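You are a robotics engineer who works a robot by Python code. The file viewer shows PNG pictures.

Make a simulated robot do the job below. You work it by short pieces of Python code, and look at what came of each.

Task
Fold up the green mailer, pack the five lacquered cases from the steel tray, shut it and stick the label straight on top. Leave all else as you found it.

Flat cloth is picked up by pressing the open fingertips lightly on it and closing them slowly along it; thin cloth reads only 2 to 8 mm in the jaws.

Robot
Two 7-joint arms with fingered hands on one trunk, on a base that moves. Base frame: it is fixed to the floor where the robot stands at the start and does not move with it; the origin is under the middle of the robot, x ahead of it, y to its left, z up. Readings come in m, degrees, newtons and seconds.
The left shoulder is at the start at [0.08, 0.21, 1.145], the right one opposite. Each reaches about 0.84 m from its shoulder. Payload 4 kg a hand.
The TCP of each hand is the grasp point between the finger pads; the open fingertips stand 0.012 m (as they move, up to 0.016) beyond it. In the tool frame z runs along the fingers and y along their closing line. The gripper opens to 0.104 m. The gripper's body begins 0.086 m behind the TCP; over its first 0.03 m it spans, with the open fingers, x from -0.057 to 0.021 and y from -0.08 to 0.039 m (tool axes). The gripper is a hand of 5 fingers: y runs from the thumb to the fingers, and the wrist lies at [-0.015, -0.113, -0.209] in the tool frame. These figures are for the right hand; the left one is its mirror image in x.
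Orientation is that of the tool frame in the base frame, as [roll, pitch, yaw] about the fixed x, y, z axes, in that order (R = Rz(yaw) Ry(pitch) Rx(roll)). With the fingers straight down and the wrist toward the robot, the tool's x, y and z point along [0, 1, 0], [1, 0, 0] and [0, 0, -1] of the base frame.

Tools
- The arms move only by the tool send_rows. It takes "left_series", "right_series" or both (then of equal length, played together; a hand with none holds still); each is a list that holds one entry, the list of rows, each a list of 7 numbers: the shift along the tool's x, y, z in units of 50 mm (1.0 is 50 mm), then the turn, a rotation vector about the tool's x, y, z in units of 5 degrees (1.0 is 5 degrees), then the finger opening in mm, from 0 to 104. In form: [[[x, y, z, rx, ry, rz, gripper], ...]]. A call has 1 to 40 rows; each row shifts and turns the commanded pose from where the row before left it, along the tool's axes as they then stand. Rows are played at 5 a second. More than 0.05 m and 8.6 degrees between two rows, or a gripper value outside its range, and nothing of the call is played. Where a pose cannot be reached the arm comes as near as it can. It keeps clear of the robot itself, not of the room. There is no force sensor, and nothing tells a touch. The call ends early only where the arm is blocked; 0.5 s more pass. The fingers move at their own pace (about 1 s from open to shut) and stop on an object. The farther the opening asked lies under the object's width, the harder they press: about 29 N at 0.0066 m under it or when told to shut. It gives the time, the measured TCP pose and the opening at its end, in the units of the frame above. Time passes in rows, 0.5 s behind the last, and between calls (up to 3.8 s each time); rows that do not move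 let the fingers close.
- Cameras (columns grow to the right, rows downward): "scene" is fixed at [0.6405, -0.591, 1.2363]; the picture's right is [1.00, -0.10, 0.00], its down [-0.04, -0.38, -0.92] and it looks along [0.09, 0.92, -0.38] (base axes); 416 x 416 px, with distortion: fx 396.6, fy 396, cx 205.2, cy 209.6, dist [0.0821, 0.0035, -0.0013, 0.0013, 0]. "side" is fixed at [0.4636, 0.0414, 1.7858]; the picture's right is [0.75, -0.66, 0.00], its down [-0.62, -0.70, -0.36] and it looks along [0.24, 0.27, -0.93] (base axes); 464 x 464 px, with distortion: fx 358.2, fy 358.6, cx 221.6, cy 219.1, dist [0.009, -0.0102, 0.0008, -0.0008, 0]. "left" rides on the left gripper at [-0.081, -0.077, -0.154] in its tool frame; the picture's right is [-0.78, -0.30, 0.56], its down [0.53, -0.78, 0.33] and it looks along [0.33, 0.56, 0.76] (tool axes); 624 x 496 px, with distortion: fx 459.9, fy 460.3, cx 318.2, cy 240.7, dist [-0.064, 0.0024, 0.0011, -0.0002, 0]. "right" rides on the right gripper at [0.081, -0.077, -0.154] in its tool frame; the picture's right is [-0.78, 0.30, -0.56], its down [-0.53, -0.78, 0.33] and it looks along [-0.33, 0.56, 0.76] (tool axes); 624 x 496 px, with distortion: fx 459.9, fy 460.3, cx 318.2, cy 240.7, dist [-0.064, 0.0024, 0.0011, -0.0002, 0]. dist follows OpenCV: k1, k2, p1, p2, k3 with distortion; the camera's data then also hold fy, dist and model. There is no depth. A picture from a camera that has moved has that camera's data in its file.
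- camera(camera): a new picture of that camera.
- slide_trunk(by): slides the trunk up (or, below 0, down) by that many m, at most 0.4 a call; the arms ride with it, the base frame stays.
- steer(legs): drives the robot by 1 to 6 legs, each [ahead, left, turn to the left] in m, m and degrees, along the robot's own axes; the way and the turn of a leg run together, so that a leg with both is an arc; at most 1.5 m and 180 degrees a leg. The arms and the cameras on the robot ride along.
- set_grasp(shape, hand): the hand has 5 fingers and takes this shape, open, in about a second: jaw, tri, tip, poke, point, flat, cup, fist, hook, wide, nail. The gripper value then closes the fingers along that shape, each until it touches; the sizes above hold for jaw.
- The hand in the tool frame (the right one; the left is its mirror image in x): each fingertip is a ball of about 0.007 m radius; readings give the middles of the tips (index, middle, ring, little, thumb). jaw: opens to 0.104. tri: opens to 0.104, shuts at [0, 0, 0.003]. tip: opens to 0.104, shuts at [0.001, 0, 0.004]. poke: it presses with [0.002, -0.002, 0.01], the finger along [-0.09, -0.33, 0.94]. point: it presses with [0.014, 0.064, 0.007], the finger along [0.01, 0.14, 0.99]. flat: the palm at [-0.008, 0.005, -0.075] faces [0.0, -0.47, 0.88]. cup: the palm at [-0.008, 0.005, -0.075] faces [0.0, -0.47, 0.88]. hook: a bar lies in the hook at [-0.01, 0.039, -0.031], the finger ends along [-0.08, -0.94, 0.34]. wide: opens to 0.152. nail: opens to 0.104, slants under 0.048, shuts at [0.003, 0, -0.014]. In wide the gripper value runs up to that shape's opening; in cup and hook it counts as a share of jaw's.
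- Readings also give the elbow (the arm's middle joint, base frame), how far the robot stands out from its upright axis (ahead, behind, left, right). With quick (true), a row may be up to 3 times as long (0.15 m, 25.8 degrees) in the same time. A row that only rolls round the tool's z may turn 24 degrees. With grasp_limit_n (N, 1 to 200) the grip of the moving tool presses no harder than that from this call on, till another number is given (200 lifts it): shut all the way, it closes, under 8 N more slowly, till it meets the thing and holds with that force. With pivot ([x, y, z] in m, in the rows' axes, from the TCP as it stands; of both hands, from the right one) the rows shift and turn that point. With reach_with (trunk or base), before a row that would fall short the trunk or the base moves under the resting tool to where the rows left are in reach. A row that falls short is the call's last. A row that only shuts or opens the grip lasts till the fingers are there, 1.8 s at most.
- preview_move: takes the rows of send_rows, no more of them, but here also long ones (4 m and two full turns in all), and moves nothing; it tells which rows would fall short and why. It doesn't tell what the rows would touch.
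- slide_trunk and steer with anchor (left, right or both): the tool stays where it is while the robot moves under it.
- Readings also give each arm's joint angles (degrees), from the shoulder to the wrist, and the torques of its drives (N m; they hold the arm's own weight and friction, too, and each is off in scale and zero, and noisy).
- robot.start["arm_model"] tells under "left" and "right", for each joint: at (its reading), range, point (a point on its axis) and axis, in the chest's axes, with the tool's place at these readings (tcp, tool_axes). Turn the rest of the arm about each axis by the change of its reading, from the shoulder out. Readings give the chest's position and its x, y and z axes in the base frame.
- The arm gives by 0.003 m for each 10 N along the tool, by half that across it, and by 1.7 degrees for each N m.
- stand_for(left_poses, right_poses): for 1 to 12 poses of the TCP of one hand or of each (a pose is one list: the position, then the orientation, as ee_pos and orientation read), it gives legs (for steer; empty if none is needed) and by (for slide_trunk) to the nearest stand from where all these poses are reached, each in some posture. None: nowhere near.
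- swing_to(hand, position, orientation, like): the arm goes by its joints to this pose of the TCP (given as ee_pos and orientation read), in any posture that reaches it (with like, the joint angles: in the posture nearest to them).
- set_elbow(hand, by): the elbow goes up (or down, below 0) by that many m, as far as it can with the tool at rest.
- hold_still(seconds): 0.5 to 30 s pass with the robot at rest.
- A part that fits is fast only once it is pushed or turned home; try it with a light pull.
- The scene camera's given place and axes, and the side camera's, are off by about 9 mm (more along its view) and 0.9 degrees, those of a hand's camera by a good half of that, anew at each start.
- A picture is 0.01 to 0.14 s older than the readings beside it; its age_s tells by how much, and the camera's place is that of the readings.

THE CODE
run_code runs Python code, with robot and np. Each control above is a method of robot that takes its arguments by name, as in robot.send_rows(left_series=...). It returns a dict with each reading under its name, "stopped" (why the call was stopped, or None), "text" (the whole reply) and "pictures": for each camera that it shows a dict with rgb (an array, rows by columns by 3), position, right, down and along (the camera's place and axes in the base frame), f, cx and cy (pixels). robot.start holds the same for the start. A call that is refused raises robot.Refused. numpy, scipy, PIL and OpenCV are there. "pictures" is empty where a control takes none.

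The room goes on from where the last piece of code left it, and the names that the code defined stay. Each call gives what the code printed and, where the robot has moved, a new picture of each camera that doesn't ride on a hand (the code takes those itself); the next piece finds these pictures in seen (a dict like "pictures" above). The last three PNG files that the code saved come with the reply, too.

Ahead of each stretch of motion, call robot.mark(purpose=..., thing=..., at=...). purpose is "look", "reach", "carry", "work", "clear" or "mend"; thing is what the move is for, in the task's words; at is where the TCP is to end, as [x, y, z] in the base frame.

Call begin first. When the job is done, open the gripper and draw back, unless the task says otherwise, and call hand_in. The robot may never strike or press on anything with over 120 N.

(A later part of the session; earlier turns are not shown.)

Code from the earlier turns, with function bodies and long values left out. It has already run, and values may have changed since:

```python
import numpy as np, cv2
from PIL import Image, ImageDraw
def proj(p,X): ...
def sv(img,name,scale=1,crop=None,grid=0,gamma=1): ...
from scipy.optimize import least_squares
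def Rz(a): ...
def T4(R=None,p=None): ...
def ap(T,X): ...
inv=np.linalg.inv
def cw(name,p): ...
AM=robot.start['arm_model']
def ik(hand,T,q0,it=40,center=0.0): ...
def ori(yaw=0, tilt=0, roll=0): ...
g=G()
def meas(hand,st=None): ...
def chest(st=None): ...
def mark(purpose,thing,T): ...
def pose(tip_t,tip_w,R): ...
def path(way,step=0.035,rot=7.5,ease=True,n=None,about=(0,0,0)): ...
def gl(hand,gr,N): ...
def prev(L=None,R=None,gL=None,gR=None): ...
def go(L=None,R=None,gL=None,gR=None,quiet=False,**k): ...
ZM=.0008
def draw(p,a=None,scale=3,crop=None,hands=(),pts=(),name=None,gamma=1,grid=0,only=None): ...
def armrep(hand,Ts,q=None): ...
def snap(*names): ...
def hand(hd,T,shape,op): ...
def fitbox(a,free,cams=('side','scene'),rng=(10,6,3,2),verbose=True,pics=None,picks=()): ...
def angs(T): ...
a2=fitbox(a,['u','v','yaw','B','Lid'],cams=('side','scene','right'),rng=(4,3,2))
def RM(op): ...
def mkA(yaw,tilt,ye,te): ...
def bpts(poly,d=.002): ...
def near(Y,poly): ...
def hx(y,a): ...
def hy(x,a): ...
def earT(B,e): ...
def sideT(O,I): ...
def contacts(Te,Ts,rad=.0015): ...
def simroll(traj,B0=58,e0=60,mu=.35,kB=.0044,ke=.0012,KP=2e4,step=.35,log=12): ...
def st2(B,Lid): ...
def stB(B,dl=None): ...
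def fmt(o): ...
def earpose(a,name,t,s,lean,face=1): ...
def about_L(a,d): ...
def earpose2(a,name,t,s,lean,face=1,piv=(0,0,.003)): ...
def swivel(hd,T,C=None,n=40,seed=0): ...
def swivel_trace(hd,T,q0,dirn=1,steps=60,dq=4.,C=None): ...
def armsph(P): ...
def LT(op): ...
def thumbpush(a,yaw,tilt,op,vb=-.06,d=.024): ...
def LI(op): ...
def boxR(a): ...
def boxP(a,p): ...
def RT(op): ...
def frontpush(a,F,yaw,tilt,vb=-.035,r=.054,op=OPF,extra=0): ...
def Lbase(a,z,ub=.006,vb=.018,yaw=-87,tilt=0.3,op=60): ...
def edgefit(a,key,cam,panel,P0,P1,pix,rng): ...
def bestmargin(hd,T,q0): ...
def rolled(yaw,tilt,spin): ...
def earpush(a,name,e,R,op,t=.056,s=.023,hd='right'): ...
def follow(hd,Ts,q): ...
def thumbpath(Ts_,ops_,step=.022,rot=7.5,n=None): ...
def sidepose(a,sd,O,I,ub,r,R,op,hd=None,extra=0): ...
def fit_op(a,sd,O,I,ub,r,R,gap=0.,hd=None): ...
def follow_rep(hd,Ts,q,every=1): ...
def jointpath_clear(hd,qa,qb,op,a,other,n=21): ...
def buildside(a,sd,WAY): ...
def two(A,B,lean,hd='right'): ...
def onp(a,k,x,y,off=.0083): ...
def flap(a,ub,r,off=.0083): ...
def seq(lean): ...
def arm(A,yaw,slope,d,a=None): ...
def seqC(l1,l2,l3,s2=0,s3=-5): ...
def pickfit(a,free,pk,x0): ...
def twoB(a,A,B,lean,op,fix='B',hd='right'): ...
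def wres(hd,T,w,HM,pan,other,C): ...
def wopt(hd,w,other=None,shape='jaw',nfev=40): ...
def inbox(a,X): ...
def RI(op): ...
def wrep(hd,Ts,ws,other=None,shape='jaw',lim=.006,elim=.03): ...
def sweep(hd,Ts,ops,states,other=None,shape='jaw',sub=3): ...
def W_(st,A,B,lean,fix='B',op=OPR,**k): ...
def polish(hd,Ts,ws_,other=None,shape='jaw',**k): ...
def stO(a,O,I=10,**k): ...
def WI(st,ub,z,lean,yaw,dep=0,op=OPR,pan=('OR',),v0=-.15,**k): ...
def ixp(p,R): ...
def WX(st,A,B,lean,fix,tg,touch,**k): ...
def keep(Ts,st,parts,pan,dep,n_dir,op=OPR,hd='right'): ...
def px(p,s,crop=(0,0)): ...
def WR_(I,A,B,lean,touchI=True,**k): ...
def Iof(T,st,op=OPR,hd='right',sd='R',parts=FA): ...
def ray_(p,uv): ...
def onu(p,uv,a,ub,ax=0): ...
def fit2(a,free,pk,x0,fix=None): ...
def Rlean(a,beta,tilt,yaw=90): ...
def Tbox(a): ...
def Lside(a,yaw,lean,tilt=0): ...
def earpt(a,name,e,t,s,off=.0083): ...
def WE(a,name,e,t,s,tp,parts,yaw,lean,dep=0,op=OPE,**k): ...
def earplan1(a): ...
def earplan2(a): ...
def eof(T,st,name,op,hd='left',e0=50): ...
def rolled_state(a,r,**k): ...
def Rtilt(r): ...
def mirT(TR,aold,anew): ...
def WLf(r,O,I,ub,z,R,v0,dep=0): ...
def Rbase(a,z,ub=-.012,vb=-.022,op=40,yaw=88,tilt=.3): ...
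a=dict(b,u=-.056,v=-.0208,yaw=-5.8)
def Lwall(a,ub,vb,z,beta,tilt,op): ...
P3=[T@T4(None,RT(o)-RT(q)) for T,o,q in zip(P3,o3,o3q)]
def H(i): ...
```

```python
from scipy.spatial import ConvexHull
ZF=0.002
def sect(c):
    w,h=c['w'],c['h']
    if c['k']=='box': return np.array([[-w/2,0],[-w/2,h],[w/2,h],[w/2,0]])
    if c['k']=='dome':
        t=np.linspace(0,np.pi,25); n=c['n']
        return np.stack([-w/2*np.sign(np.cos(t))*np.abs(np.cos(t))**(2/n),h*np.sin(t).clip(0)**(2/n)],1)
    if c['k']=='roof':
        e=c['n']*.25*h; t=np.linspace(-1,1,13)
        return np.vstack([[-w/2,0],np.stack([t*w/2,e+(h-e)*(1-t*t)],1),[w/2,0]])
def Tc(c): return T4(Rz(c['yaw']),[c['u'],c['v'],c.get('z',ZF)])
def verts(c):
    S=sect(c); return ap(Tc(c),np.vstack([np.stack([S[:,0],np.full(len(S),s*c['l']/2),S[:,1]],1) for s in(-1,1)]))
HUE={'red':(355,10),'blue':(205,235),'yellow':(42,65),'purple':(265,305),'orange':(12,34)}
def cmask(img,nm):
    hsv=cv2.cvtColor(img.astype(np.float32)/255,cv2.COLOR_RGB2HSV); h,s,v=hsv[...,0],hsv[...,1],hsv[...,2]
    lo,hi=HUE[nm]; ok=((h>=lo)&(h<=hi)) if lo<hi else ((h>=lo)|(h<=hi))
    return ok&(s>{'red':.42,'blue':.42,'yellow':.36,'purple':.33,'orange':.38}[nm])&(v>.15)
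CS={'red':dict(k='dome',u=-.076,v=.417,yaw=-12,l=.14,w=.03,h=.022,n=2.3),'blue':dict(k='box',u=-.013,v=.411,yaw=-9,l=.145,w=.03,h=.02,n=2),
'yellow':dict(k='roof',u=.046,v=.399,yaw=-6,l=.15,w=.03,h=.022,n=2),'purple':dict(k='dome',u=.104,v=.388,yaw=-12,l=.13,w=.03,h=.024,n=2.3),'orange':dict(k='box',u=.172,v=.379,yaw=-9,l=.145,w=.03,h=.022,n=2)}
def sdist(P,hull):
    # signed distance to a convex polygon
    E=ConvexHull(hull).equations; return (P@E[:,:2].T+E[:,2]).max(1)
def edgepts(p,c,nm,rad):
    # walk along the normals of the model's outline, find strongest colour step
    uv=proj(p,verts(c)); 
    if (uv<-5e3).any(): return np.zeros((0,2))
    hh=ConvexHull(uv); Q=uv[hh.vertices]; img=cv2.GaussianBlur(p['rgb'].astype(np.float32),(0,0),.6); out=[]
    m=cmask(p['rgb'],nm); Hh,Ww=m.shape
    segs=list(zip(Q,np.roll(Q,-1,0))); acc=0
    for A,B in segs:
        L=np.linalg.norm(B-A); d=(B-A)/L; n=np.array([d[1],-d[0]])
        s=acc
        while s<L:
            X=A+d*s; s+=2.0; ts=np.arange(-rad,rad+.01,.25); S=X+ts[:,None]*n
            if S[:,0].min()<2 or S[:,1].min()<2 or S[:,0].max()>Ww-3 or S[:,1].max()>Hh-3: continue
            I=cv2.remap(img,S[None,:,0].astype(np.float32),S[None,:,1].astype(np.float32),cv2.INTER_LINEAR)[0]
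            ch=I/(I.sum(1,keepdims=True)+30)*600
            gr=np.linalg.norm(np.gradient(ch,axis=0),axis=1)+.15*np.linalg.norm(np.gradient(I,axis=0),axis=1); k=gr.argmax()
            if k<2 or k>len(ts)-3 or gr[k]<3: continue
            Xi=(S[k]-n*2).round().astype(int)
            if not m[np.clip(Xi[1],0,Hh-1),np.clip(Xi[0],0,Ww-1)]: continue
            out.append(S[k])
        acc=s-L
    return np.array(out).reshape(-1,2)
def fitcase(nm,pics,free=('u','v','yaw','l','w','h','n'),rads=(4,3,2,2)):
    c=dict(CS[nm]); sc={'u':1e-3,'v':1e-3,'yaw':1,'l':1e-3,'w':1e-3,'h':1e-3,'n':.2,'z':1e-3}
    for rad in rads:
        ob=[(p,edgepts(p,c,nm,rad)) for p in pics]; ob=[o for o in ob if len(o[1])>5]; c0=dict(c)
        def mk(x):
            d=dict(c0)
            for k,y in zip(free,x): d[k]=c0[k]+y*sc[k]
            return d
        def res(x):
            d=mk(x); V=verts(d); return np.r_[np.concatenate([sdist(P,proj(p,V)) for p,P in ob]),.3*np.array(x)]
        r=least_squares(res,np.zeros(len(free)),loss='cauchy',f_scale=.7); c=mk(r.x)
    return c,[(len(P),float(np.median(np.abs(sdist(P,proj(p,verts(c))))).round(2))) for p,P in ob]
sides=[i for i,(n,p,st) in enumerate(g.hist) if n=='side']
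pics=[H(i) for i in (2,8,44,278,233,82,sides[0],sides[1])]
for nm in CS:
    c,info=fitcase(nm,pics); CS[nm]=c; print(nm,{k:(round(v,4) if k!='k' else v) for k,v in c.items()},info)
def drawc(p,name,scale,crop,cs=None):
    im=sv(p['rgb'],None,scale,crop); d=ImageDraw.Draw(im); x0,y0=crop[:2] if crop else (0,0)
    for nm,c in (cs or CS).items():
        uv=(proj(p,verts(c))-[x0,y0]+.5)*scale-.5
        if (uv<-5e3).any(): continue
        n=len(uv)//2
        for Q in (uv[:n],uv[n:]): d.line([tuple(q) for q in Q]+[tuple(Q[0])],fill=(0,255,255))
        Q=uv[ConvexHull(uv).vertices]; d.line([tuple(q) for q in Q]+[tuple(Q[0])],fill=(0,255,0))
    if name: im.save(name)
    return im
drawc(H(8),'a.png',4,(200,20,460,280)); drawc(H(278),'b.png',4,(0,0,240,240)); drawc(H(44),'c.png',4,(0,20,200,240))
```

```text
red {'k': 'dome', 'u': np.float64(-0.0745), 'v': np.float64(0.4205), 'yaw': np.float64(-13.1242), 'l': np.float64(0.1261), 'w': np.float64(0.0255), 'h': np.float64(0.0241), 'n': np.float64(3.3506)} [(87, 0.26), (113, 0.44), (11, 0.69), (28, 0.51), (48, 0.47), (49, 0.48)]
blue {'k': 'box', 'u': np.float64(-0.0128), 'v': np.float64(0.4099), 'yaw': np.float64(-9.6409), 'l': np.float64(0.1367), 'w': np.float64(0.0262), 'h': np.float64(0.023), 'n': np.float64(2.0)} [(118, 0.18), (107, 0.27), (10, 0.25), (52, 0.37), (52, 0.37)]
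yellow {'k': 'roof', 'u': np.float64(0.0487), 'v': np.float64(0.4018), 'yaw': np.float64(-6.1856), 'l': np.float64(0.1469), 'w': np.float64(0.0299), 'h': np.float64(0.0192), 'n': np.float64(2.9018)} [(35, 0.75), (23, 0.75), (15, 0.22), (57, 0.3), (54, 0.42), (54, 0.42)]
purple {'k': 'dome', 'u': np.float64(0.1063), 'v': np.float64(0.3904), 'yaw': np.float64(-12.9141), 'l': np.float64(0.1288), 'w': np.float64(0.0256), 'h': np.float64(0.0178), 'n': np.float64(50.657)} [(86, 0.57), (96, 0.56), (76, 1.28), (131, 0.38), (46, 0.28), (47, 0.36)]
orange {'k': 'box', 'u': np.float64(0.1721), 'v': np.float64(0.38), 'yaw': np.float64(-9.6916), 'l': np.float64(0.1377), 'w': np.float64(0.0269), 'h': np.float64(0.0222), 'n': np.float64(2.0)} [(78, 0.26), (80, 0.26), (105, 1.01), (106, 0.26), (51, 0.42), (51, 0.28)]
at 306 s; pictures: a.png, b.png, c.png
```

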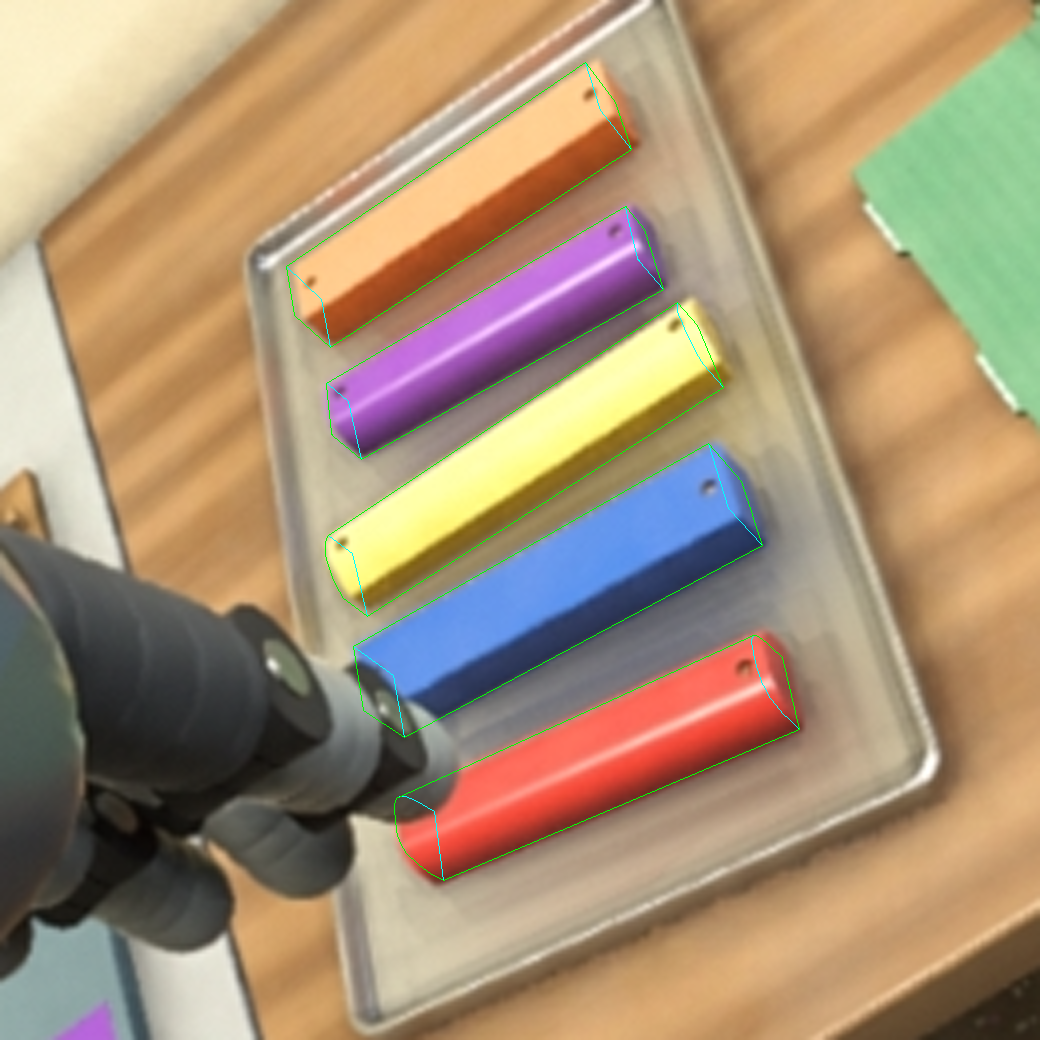

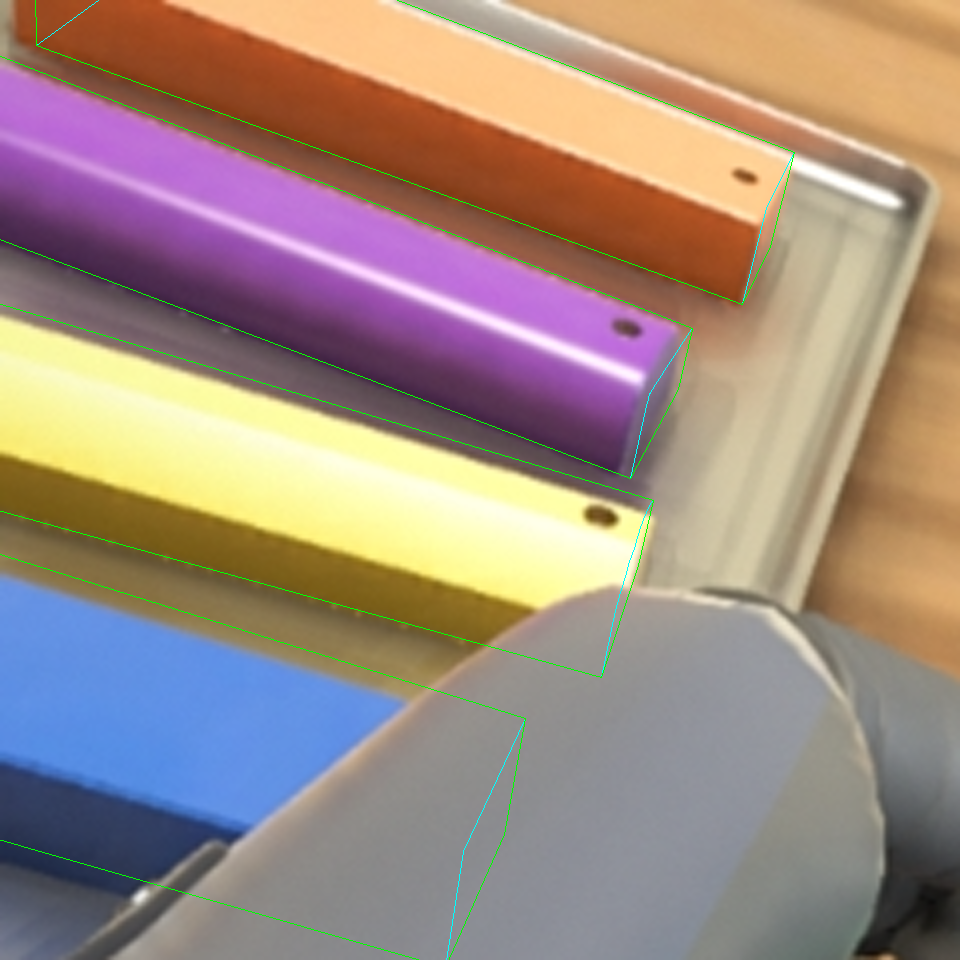

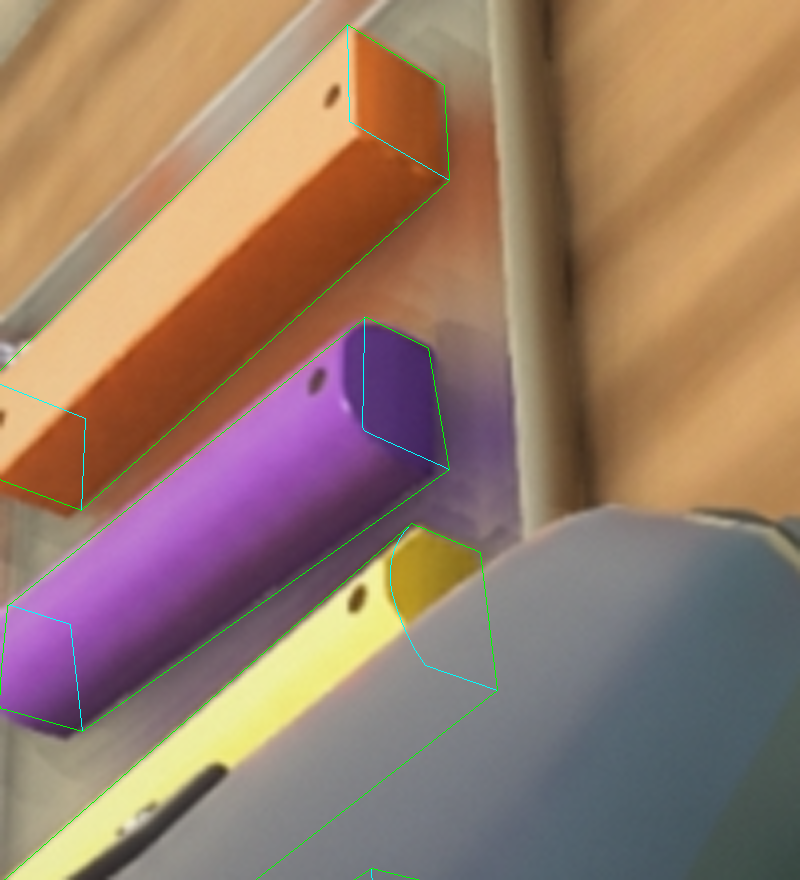

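```python
aS=dict(a,IL=180,ML=0,OL=91)
def ext(tilt,op,zc,zmax):
    T=T4(ori(0,tilt),[0,0,0]); T=pose([0,0,.0035],[0,0,zc],ori(0,tilt)); X,R,N=hand('left',T,'jaw',op)
    dz=np.maximum(X[:,2]-zmax,0); ok=dz<R; r=np.sqrt(np.maximum(R*R-dz*dz,0))
    return (X[ok,0]-r[ok]).min(),(X[ok,0]+r[ok]).max(),(X[:,2]-R).min()
for tilt in (-10,-5,0,5,10,15,20):
    o=[]
    for op in (27,35):
        for zc in (.0135,.016):
            lo,hi,zl=ext(tilt,op,zc,.0245); lo2,hi2,_=ext(tilt,op,zc,.069)
            o.append((op,zc,round(lo*1e3),round(hi*1e3),'wall',round(lo2*1e3),round(hi2*1e3),'zmin',round(zl*1e3,1)))
    print(tilt,o)
```

```text
-10 [(27, 0.0135, -31, 50, 'wall', -36, 64, 'zmin', np.float64(2.4)), (27, 0.016, -30, 49, 'wall', -36, 64, 'zmin', np.float64(4.9)), (35, 0.0135, -34, 54, 'wall', -39, 66, 'zmin', np.float64(1.8)), (35, 0.016, -33, 52, 'wall', -39, 66, 'zmin', np.float64(4.3))]
-5 [(27, 0.0135, -33, 46, 'wall', -40, 60, 'zmin', np.float64(4.2)), (27, 0.016, -32, 45, 'wall', -40, 60, 'zmin', np.float64(6.7)), (35, 0.0135, -36, 50, 'wall', -42, 63, 'zmin', np.float64(3.9)), (35, 0.016, -35, 49, 'wall', -42, 63, 'zmin', np.float64(6.4))]
0 [(27, 0.0135, -35, 43, 'wall', -45, 57, 'zmin', np.float64(6.0)), (27, 0.016, -34, 42, 'wall', -45, 57, 'zmin', np.float64(8.5)), (35, 0.0135, -38, 46, 'wall', -47, 60, 'zmin', np.float64(6.0)), (35, 0.016, -37, 46, 'wall', -47, 60, 'zmin', np.float64(8.5))]
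5 [(27, 0.0135, -39, 41, 'wall', -50, 54, 'zmin', np.float64(4.9)), (27, 0.016, -37, 39, 'wall', -49, 54, 'zmin', np.float64(7.4)), (35, 0.0135, -41, 44, 'wall', -51, 56, 'zmin', np.float64(4.6)), (35, 0.016, -40, 42, 'wall', -51, 56, 'zmin', np.float64(7.1))]
10 [(27, 0.0135, -42, 37, 'wall', -55, 50, 'zmin', np.float64(3.0)), (27, 0.016, -40, 35, 'wall', -55, 50, 'zmin', np.float64(5.5)), (35, 0.0135, -45, 40, 'wall', -57, 52, 'zmin', np.float64(2.4)), (35, 0.016, -43, 37, 'wall', -56, 52, 'zmin', np.float64(4.9))]
15 [(27, 0.0135, -44, 34, 'wall', -61, 45, 'zmin', np.float64(1.2)), (27, 0.016, -43, 32, 'wall', -60, 45, 'zmin', np.float64(3.7)), (35, 0.0135, -47, 36, 'wall', -62, 48, 'zmin', np.float64(0.3)), (35, 0.016, -46, 34, 'wall', -62, 48, 'zmin', np.float64(2.8))]
20 [(27, 0.0135, -47, 31, 'wall', -68, 41, 'zmin', np.float64(-0.6)), (27, 0.016, -46, 29, 'wall', -67, 41, 'zmin', np.float64(1.9)), (35, 0.0135, -50, 33, 'wall', -69, 43, 'zmin', np.float64(-1.8)), (35, 0.016, -49, 32, 'wall', -68, 43, 'zmin', np.float64(0.7))]
at 306 s; pictures: none, as the robot has not moved
```

```python
a=dict(a,IL=180,ML=0,OL=91)
CS['purple'].update(n=3.0,h=.0235,w=.0265); CS['red'].update(n=3.0,h=.0235,w=.0265); CS['yellow'].update(h=.0205,n=2.5)
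PP=np.array([0,0,.0035])
def Lgrasp(c,tilt,zc,dv=-.005,dz=0,du=0):
    return pose(PP,ap(Tc(c),[du,dv,zc+dz]),ori(c['yaw'],tilt))
def casesd(H,cs):
    X,R,N=H; out={}
    for nm,c in cs.items():
        Y=ap(inv(Tc(c)),X); S=sect(c); 
        e=np.roll(S,-1,0)-S; w=Y[:,None,[0,2]]-S[None]; t=np.clip((w*e).sum(2)/((e*e).sum(1)+1e-12),0,1); d=np.linalg.norm(w-t[...,None]*e,axis=2).min(1)
        ins=sdist(Y[:,[0,2]],S)<0; d=np.where(ins,-d,d); dy=np.abs(Y[:,1])-c['l']/2
        d=np.where(dy>0,np.hypot(np.maximum(d,0),dy),d)-R; i=d.argmin()
        if d[i]<.012: out[nm]=(str(N[i]),round(float(d[i])*1e3,1))
    return out
for nm,tl,zc,op in (('red',5,.011,42),('orange',12,.014,42),('blue',0,.015,42),('yellow',8,.0105,44),('purple',0,.011,42)):
    T=Lgrasp(CS[nm],tl,zc); H_=hand('left',T,'jaw',op); q,e,m=ik('left',inv(chest())@T,[20,20,-10,70,0,-60,0],80,center=.05)
    print(nm,casesd(H_,CS),'zmin',round((H_[0][:,2]-H_[1]).min(),4),q.round(),round(e,4),round(m))
print(AM['left']['range'])
T1=Lwall(a,.030,.129,.03,48,4,24); T2=Lwall(a,.028,.133,.07,47,4,34); T3=Lwall(a,.015,.155,.115,42,4,42)
Th=Lgrasp(CS['red'],5,.011,dz=.065)
Tm=T4(path([T3,Th],n=2,ease=False)[0][:3,:3],[-.065,.29,.125])
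Ls=[Lwall(a,.030,.1245,.016,48,4,8),Lwall(a,.030,.126,.022,48,4,16)]+path([Lwall(a,.030,.126,.022,48,4,16),T1,T2,T3,Tm,Th],step=.035,rot=7.5)
gs=[10,20,26,32,36,40,42]
print(len(Ls),[angs(T) for T in Ls[::3]])
HR=hand('right',meas('right'),'jaw',40)
sweep('left',Ls,gl('left',gs,len(Ls)),a,HR)
r=prev(L=Ls,gL=gs); out=follow('left',Ls) if False else None
armrep('left',Ls+[Lgrasp(CS['red'],5,.011)])
```

```text
red {'red': ('t3', 8.0), 'blue': ('m2', 1.7)} zmin 0.0038 [ 44.  22.  -3.  85.  34. -81. -52.] 0.0 34
orange {'purple': ('t2', 9.6), 'orange': ('i3', 7.0)} zmin 0.0034 [ 24.  58.  -7.  26.  40. -44. -47.] 0.0 24
blue {'blue': ('t3', 7.9), 'yellow': ('m2', 6.3)} zmin 0.0095 [ 37.  32.  -6.  74.  27. -77. -39.] 0.0 38
yellow {'blue': ('t2', 1.3), 'yellow': ('t3', 6.9), 'purple': ('m2', 5.0)} zmin 0.0017 [ 33.  35.  -6.  65.  29. -63. -37.] 0.0 52
purple {'yellow': ('t3', 5.7), 'purple': ('m3', 8.1), 'orange': ('m2', 2.9)} zmin 0.0055 [ 27.  53.  -8.  39.  30. -62. -40.] 0.0 37
[[-107.0, 107.0], [-66.0, 124.0], [-147.0, 147.0], [2.0, 147.0], [-164.0, 164.0], [-115.0, 115.0], [-172.0, 172.0]]
24 [(-96, 4, 48), (-96, 4, 47), (-94, 5, 41), (-89, 7, 40), (-76, 10, 34), (-56, 13, 24), (-38, 12, 13), (-20, 7, 3)]
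{'base': ('i3', 3.2, 0), 'eFL': ('palm', -3.0, 0), 'eBL': ('t3', 2.1, 0), 'OL': ('palm', -5.3, 0), 'ML': ('palm', -7.3, 0), 'IL': ('palm', -7.3, 0), 'table': ('i3', 4.2, 0)}
preview: every row is in reach
left fingertips at the last pose, as now bent (base frame): [[0.485, 0.729, 0.899], [0.486, 0.746, 0.899], [0.487, 0.763, 0.902], [0.486, 0.778, 0.914], [0.466, 0.737, 0.898]]
left rows 25 maxerr 0.0 minmargin 25.5 q end [ 77.  29. -50.  85.  49. -70. -40.] elbow [-0.46  0.35  0.13] min elbow z 0.126
at 306 s; pictures: scene, side
```

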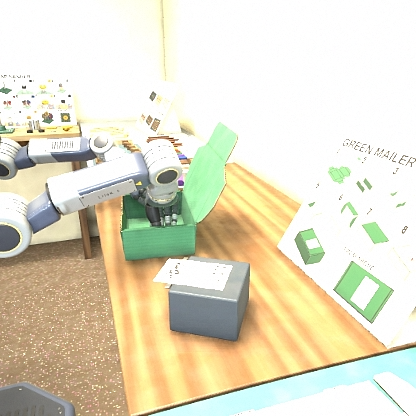

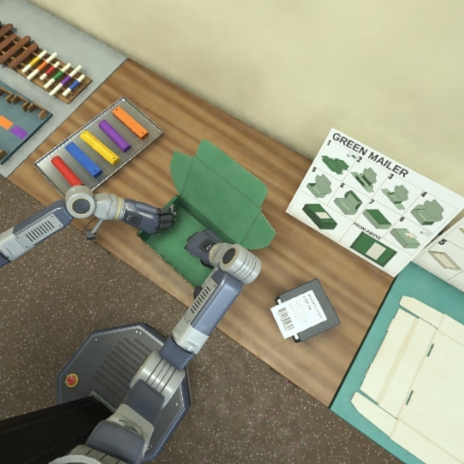

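```python
Th=Lgrasp(CS['red'],5,.011,dz=.055,du=-.002)
Ls=[Lwall(a,.030,.1245,.016,48,4,8),Lwall(a,.030,.126,.024,48,4,16)]+path([Lwall(a,.030,.126,.024,48,4,16),Lwall(a,.030,.130,.035,48,4,26),T2,T3,Tm,Th],step=.04,rot=8)
gs=[10,20,26,32,36,39]
o=sweep('left',Ls[3:],gl('left',gs,len(Ls))[3:],a,HR)
r=prev(L=Ls,gL=gs)
if 'short' not in r['text'] and min(v[-2] for v in o.values())>-2:
    mark('clear','left wall of the mailer',Ls[8])
    mark('reach','red case',Ls[-1])
    go(L=Ls,gL=gs,grasp_limit_n=14)
    snap()
    sv(g.pics['right']['rgb'],'a.png',2)
    drawc(g.pics['left'],'b.png',2,None)
```

```text
{'OL': ('t3', 6.6, 0), 'ML': ('t3', 6.6, 0)}
preview: every row is in reach
left fingertips at the last pose, as now bent (base frame): [[0.483, 0.73, 0.889], [0.484, 0.747, 0.889], [0.485, 0.764, 0.892], [0.484, 0.779, 0.904], [0.464, 0.738, 0.888]]
t 310.3 stopped None chest [-0.56   0.004  0.393]
left tcp [-0.0793  0.4161  0.0698] err [-1.4  0.  -1.7] [-0.2 -0.4 -0. ] gap 0.0387 q [84.1, 40.4, -62.6, 91.3, 56.9, -70.7, -28.0] elbow [-0.478  0.401  0.159]
   tips [[-0.0554, 0.4037, 0.068], [-0.0501, 0.4208, 0.0684], [-0.0466, 0.4372, 0.0727], [-0.0426, 0.4517, 0.0851], [-0.1055, 0.4216, 0.0642]]
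   tool tips [[-0.0067, 0.0258, 0.0043], [0.0112, 0.0271, 0.0039], [0.0279, 0.0272, -0.0004], [0.0429, 0.029, -0.0127], [-0.0006, -0.0272, 0.0031]] tau [-0.22, 8.92, 3.37, 4.99, 0.33, 0.85, 0.02]
at 310 s; pictures: scene, side, a.png, b.png
```

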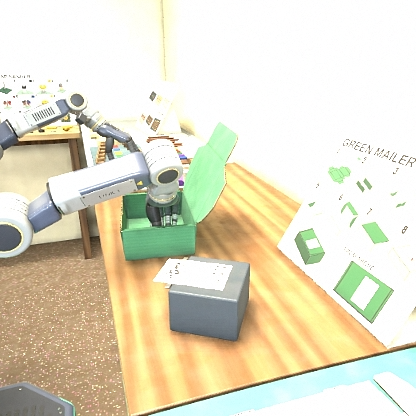

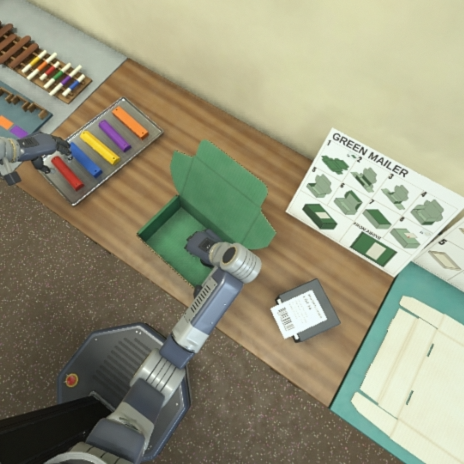

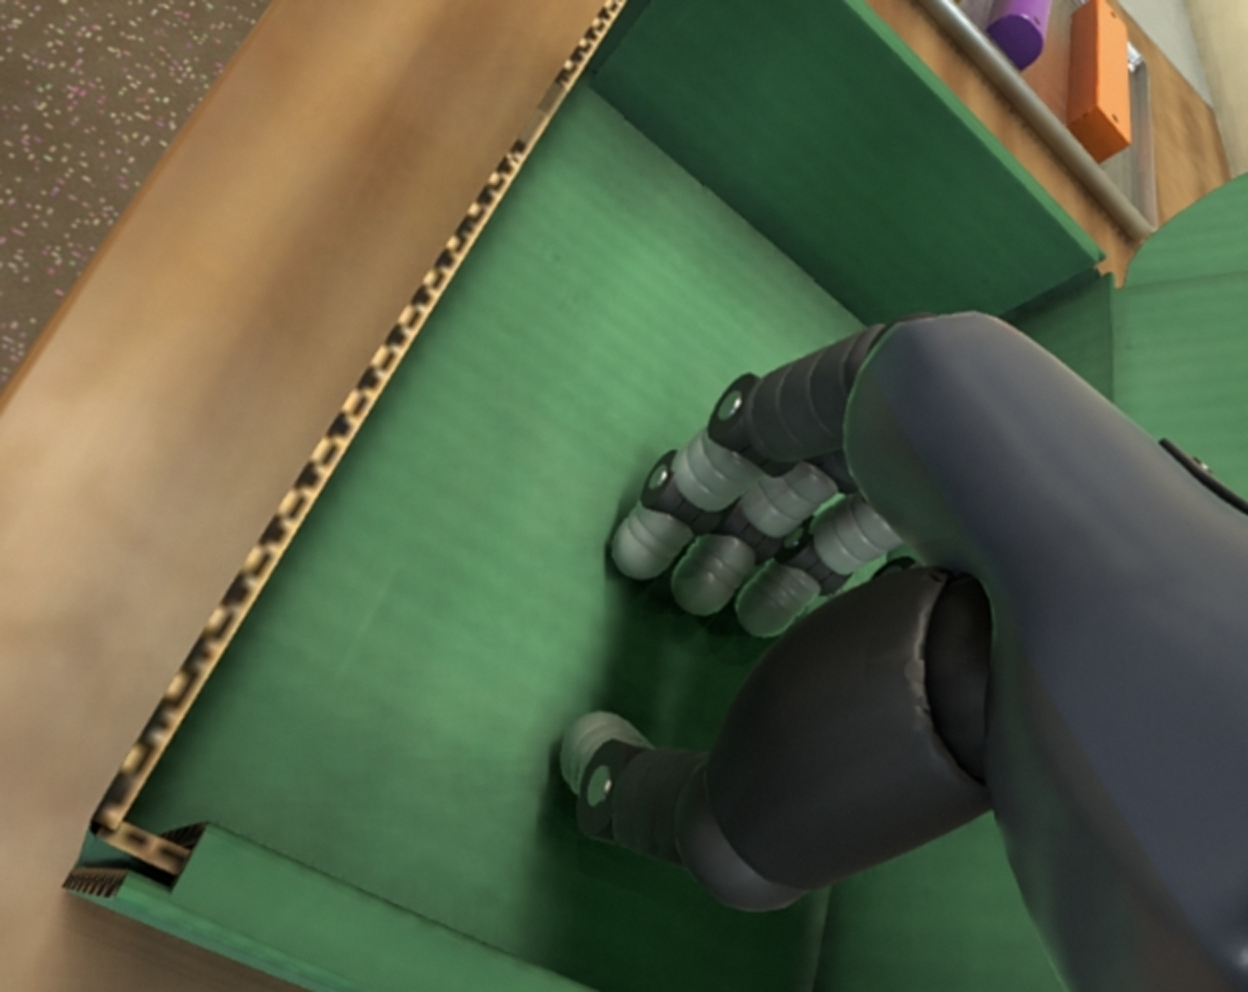

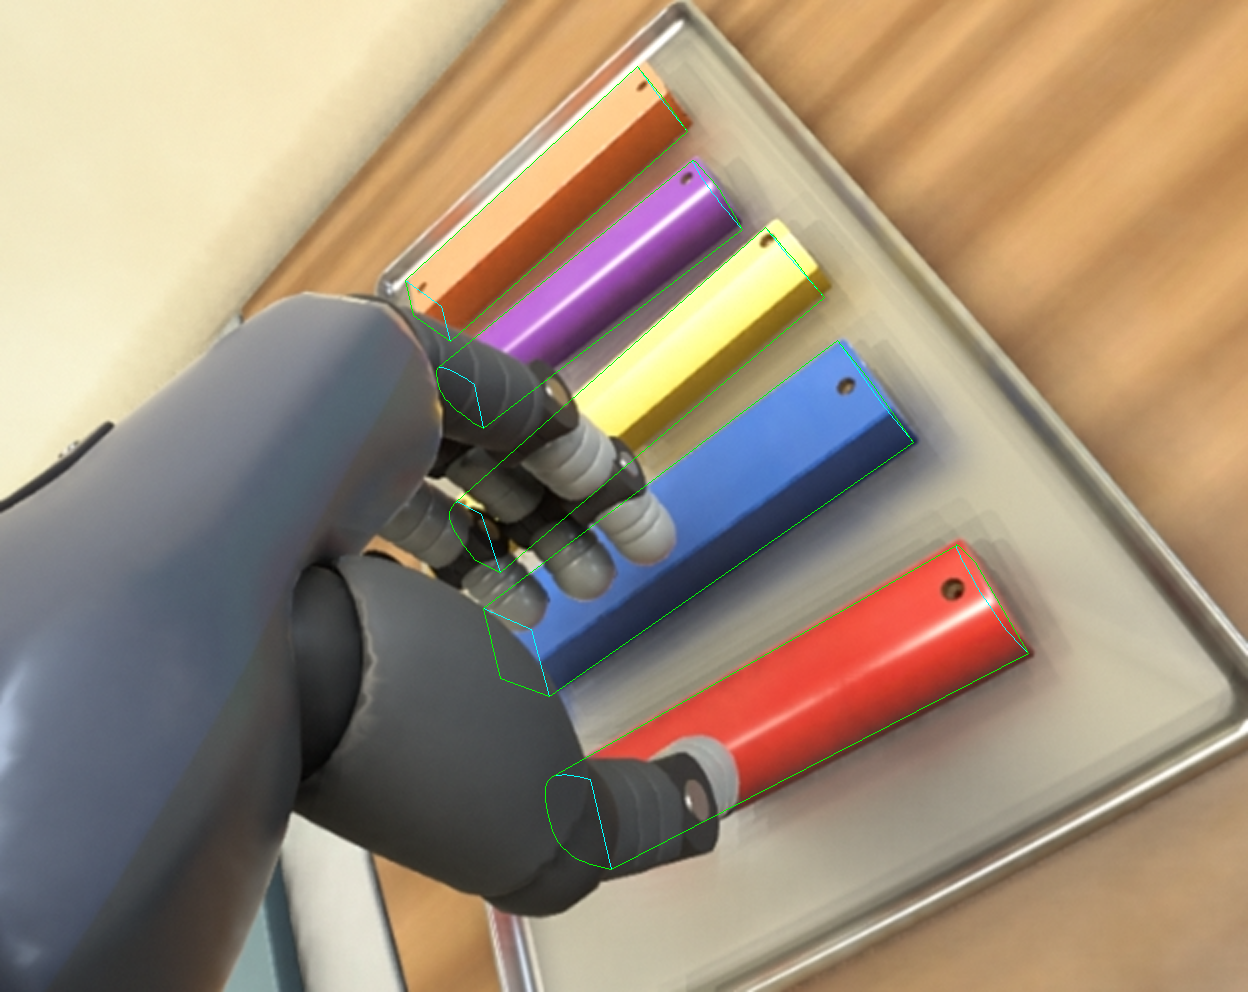

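```python
pics=[H(i) for i in (2,8,44,278,233)]+[g.pics['left'],g.pics['left'],g.pics['right'],g.pics['side']]
for nm in CS:
    CS[nm].setdefault('z',ZF)
    c,info=fitcase(nm,pics,free=('u','v','yaw','l','w','h','z')); print(nm,{k:(round(float(v),4) if k!='k' else v) for k,v in c.items()},info)
    c,info=fitcase(nm,pics,free=('u','v','yaw','l','w','h')); CS[nm]=c; print('   ',{k:(round(float(v),4) if k!='k' else v) for k,v in c.items()})
drawc(g.pics['right'],'a.png',8,(470,0,600,100))
a2=fitbox(a,['u','v','yaw','F','B','Lid','Tuck','DL','DR'],cams=('side','scene','right'))
draw(g.pics['right'],a2,2,None,name='b.png',only=['base','F','B','IL','IR','ML','MR','Lid','DL'])
draw(g.pics['side'],a2,5,(120,120,300,310),name='c.png',only=['base','F','B','ML','MR','Lid','DL','DR','Tuck'])
```

```text
red {'k': 'dome', 'u': -0.0762, 'v': 0.42, 'yaw': -12.7732, 'l': 0.1249, 'w': 0.0285, 'h': 0.0214, 'n': 3.0, 'z': 0.0058} [(88, 0.24), (105, 0.5), (20, 0.3), (210, 0.18), (210, 0.18), (48, 0.48)]
    {'k': 'dome', 'u': -0.0751, 'v': 0.4204, 'yaw': -12.8788, 'l': 0.1256, 'w': 0.0276, 'h': 0.025, 'n': 3.0, 'z': 0.002}
blue {'k': 'box', 'u': -0.0139, 'v': 0.4097, 'yaw': -9.8511, 'l': 0.1385, 'w': 0.029, 'h': 0.0195, 'n': 2.0, 'z': 0.0053} [(122, 0.25), (109, 0.24), (7, 1.06), (205, 0.24), (205, 0.24), (48, 0.31)]
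    {'k': 'box', 'u': -0.0128, 'v': 0.4094, 'yaw': -9.8451, 'l': 0.1381, 'w': 0.0267, 'h': 0.0229, 'n': 2.0, 'z': 0.002}
yellow {'k': 'roof', 'u': 0.0602, 'v': 0.4056, 'yaw': -6.7273, 'l': 0.1557, 'w': 0.0126, 'h': 0.0339, 'n': 2.5, 'z': -0.0151} [(30, 0.96), (26, 0.51), (13, 0.4), (60, 0.29), (59, 0.05), (59, 0.05), (26, 0.24)]
    {'k': 'roof', 'u': 0.0501, 'v': 0.4015, 'yaw': -6.8408, 'l': 0.1482, 'w': 0.0269, 'h': 0.0214, 'n': 2.5, 'z': 0.002}
purple {'k': 'dome', 'u': 0.1042, 'v': 0.3894, 'yaw': -12.6509, 'l': 0.1279, 'w': 0.0274, 'h': 0.0209, 'n': 3.0, 'z': 0.0064} [(94, 0.47), (101, 0.28), (118, 0.68), (140, 0.29), (140, 0.29), (7, 0.42), (48, 0.23)]
    {'k': 'dome', 'u': 0.1073, 'v': 0.3898, 'yaw': -12.5938, 'l': 0.1286, 'w': 0.0227, 'h': 0.0244, 'n': 3.0, 'z': 0.002}
orange {'k': 'box', 'u': 0.1681, 'v': 0.3782, 'yaw': -9.9331, 'l': 0.1391, 'w': 0.0287, 'h': 0.0193, 'n': 2.0, 'z': 0.0065} [(78, 0.63), (91, 0.24), (127, 0.51), (161, 0.26), (161, 0.26), (15, 0.34), (52, 0.39)]
    {'k': 'box', 'u': 0.173, 'v': 0.3794, 'yaw': -9.8539, 'l': 0.1371, 'w': 0.0242, 'h': 0.0226, 'n': 2.0, 'z': 0.002}
Traceback (most recent call last):
  File "code207", line 7, in <module>
    a2=fitbox(a,['u','v','yaw','F','B','Lid','Tuck','DL','DR'],cams=('side','scene','right'))
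TypeError: 'list' object is not callable
at 310 s; pictures: a.png
```

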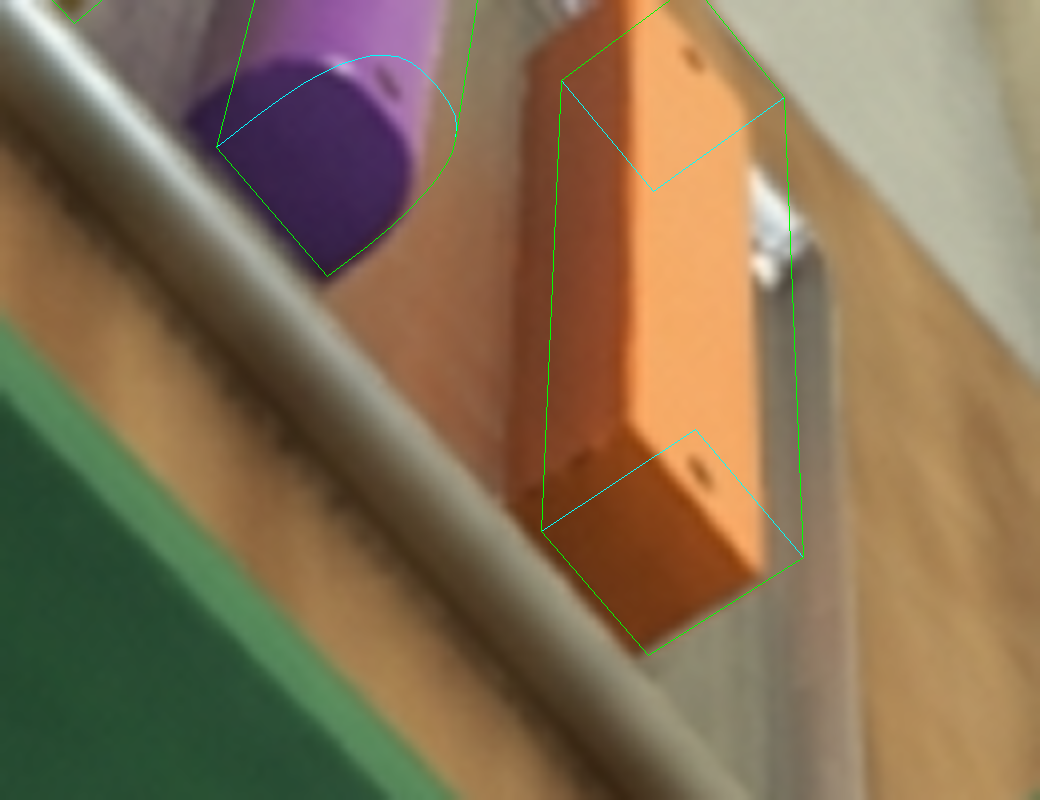

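```python
import traceback
try: fitbox(a,['u','v','yaw'],cams=('side','scene'))
except Exception: print(traceback.format_exc())
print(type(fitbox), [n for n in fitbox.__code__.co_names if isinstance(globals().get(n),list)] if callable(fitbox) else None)
for nm in CS:
    CS[nm].update(z=.0055,w=.0285,h=.020,u=CS[nm]['u']-(.003 if nm in('purple','orange') else .001))
    if CS[nm]['k']=='dome': CS[nm]['n']=2.6; CS[nm]['h']=.0215
    c,info=fitcase(nm,pics,free=('u','v','yaw','l','w','h')); CS[nm]=c; print(nm,{k:(round(float(v),4) if k!='k' else v) for k,v in c.items()},info)
drawc(g.pics['right'],'a.png',8,(470,0,600,100)); drawc(g.pics['left'],'b.png',3,(200,20,540,430)); drawc(H(44),'c.png',4,(0,20,200,240))
```

```text
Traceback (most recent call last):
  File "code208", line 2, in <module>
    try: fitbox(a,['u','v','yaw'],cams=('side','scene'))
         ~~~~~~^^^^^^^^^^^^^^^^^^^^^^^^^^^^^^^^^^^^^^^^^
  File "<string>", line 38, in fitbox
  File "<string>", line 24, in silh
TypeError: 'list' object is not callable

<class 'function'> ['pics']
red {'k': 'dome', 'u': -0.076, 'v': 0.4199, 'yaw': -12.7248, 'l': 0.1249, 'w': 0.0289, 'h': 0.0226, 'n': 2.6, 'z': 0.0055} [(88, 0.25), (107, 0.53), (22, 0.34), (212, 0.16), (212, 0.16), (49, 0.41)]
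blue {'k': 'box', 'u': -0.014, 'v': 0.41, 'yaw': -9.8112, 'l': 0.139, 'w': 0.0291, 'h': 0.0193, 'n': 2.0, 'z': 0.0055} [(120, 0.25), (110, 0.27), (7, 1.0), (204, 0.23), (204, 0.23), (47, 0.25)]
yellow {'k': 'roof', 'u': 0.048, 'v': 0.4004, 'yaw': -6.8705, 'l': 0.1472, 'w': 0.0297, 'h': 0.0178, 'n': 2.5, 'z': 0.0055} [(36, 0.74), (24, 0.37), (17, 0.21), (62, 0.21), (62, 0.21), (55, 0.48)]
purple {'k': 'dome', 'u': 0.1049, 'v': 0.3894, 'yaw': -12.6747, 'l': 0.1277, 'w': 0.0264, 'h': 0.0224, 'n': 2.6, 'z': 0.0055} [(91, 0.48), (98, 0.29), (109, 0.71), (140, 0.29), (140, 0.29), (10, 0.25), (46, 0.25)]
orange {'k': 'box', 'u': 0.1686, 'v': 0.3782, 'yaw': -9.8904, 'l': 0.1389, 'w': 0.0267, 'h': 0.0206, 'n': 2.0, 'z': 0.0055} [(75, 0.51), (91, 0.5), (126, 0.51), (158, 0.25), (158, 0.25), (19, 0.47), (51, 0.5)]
at 310 s; pictures: a.png, b.png, c.png
```

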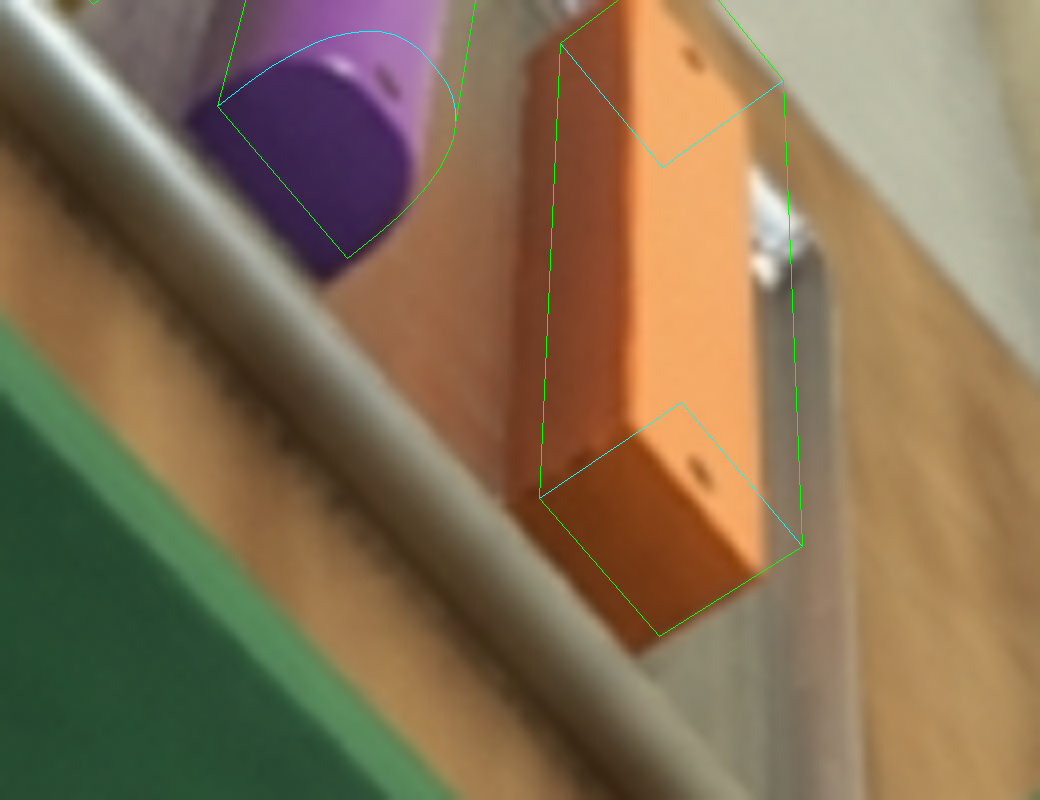

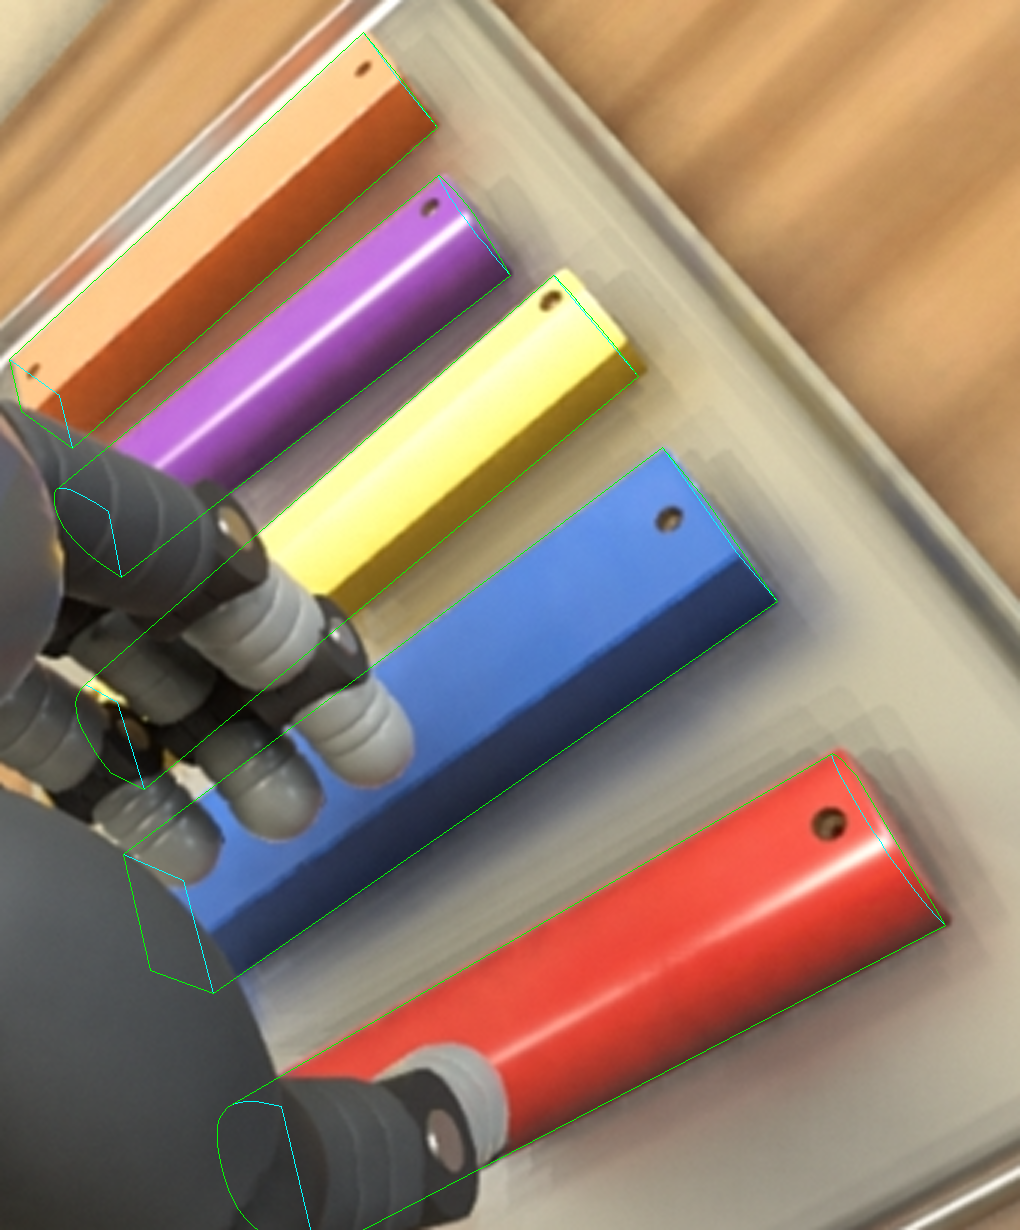

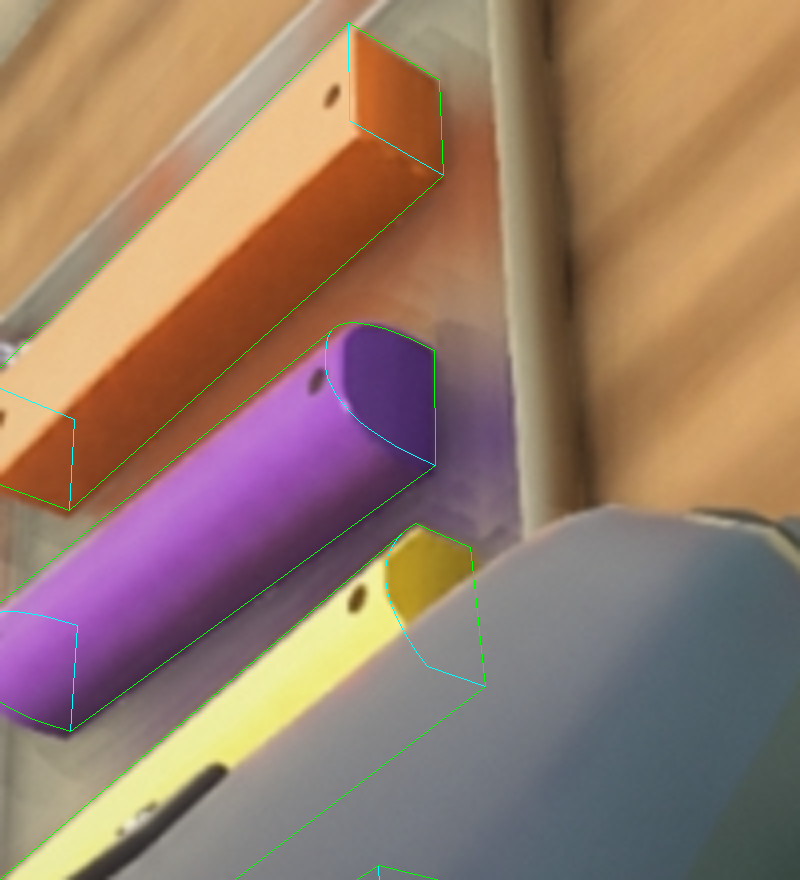

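```python
print(type(P3))
def P3(T,poly): return ap(T,[(a_,b_,ZM) for a_,b_ in poly])
pics=[H(i) for i in (2,8,44,278)]+[g.pics['left'],g.pics['left'],g.pics['side']]
for nm in CS:
    CS[nm].update(z=.0045,w=.0285,h=.0205)
    if CS[nm]['k']=='dome': CS[nm]['n']=2.7; CS[nm]['h']=.0215
    c,info=fitcase(nm,pics,free=('u','v','yaw','l','w','h')); CS[nm]=c; print(nm,{k:(round(float(v),4) if k!='k' else v) for k,v in c.items()})
a2=fitbox(a,['u','v','yaw','F','B','Lid','Tuck','DL','DR'],cams=('side','scene','right'))
draw(g.pics['right'],a,2,None,name='b.png',only=['base','F','B','IL','IR','ML','MR','Lid','DL'])
draw(g.pics['side'],a2,5,(120,120,300,310),name='c.png',only=['base','F','B','ML','MR','Lid','DL','DR','Tuck'])
```

```text
<class 'list'>
red {'k': 'dome', 'u': -0.0756, 'v': 0.42, 'yaw': -12.7439, 'l': 0.1248, 'w': 0.0287, 'h': 0.023, 'n': 2.7, 'z': 0.0045}
blue {'k': 'box', 'u': -0.0137, 'v': 0.4097, 'yaw': -9.8662, 'l': 0.1384, 'w': 0.0283, 'h': 0.0205, 'n': 2.0, 'z': 0.0045}
yellow {'k': 'roof', 'u': 0.0486, 'v': 0.4008, 'yaw': -6.7997, 'l': 0.147, 'w': 0.0289, 'h': 0.019, 'n': 2.5, 'z': 0.0045}
purple {'k': 'dome', 'u': 0.1057, 'v': 0.3895, 'yaw': -12.7217, 'l': 0.1277, 'w': 0.0256, 'h': 0.0229, 'n': 2.7, 'z': 0.0045}
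orange {'k': 'box', 'u': 0.1715, 'v': 0.3783, 'yaw': -9.768, 'l': 0.1411, 'w': 0.0293, 'h': 0.0194, 'n': 2.0, 'z': 0.0045}
fit {'u': (-52.5, 0.1), 'v': (-21.8, 0.2), 'yaw': (-7.8, 0.1), 'F': (85.4, 0.1), 'B': (87.8, 0.3), 'Lid': (-25.1, 0.5), 'Tuck': (-0.3, 0.7), 'DL': (1.6, 0.6), 'DR': (1.4, 0.5)} [('side', 295, 0.51), ('scene', 267, 1.51), ('right', 147, 0.18)]
at 310 s; pictures: b.png, c.png
```

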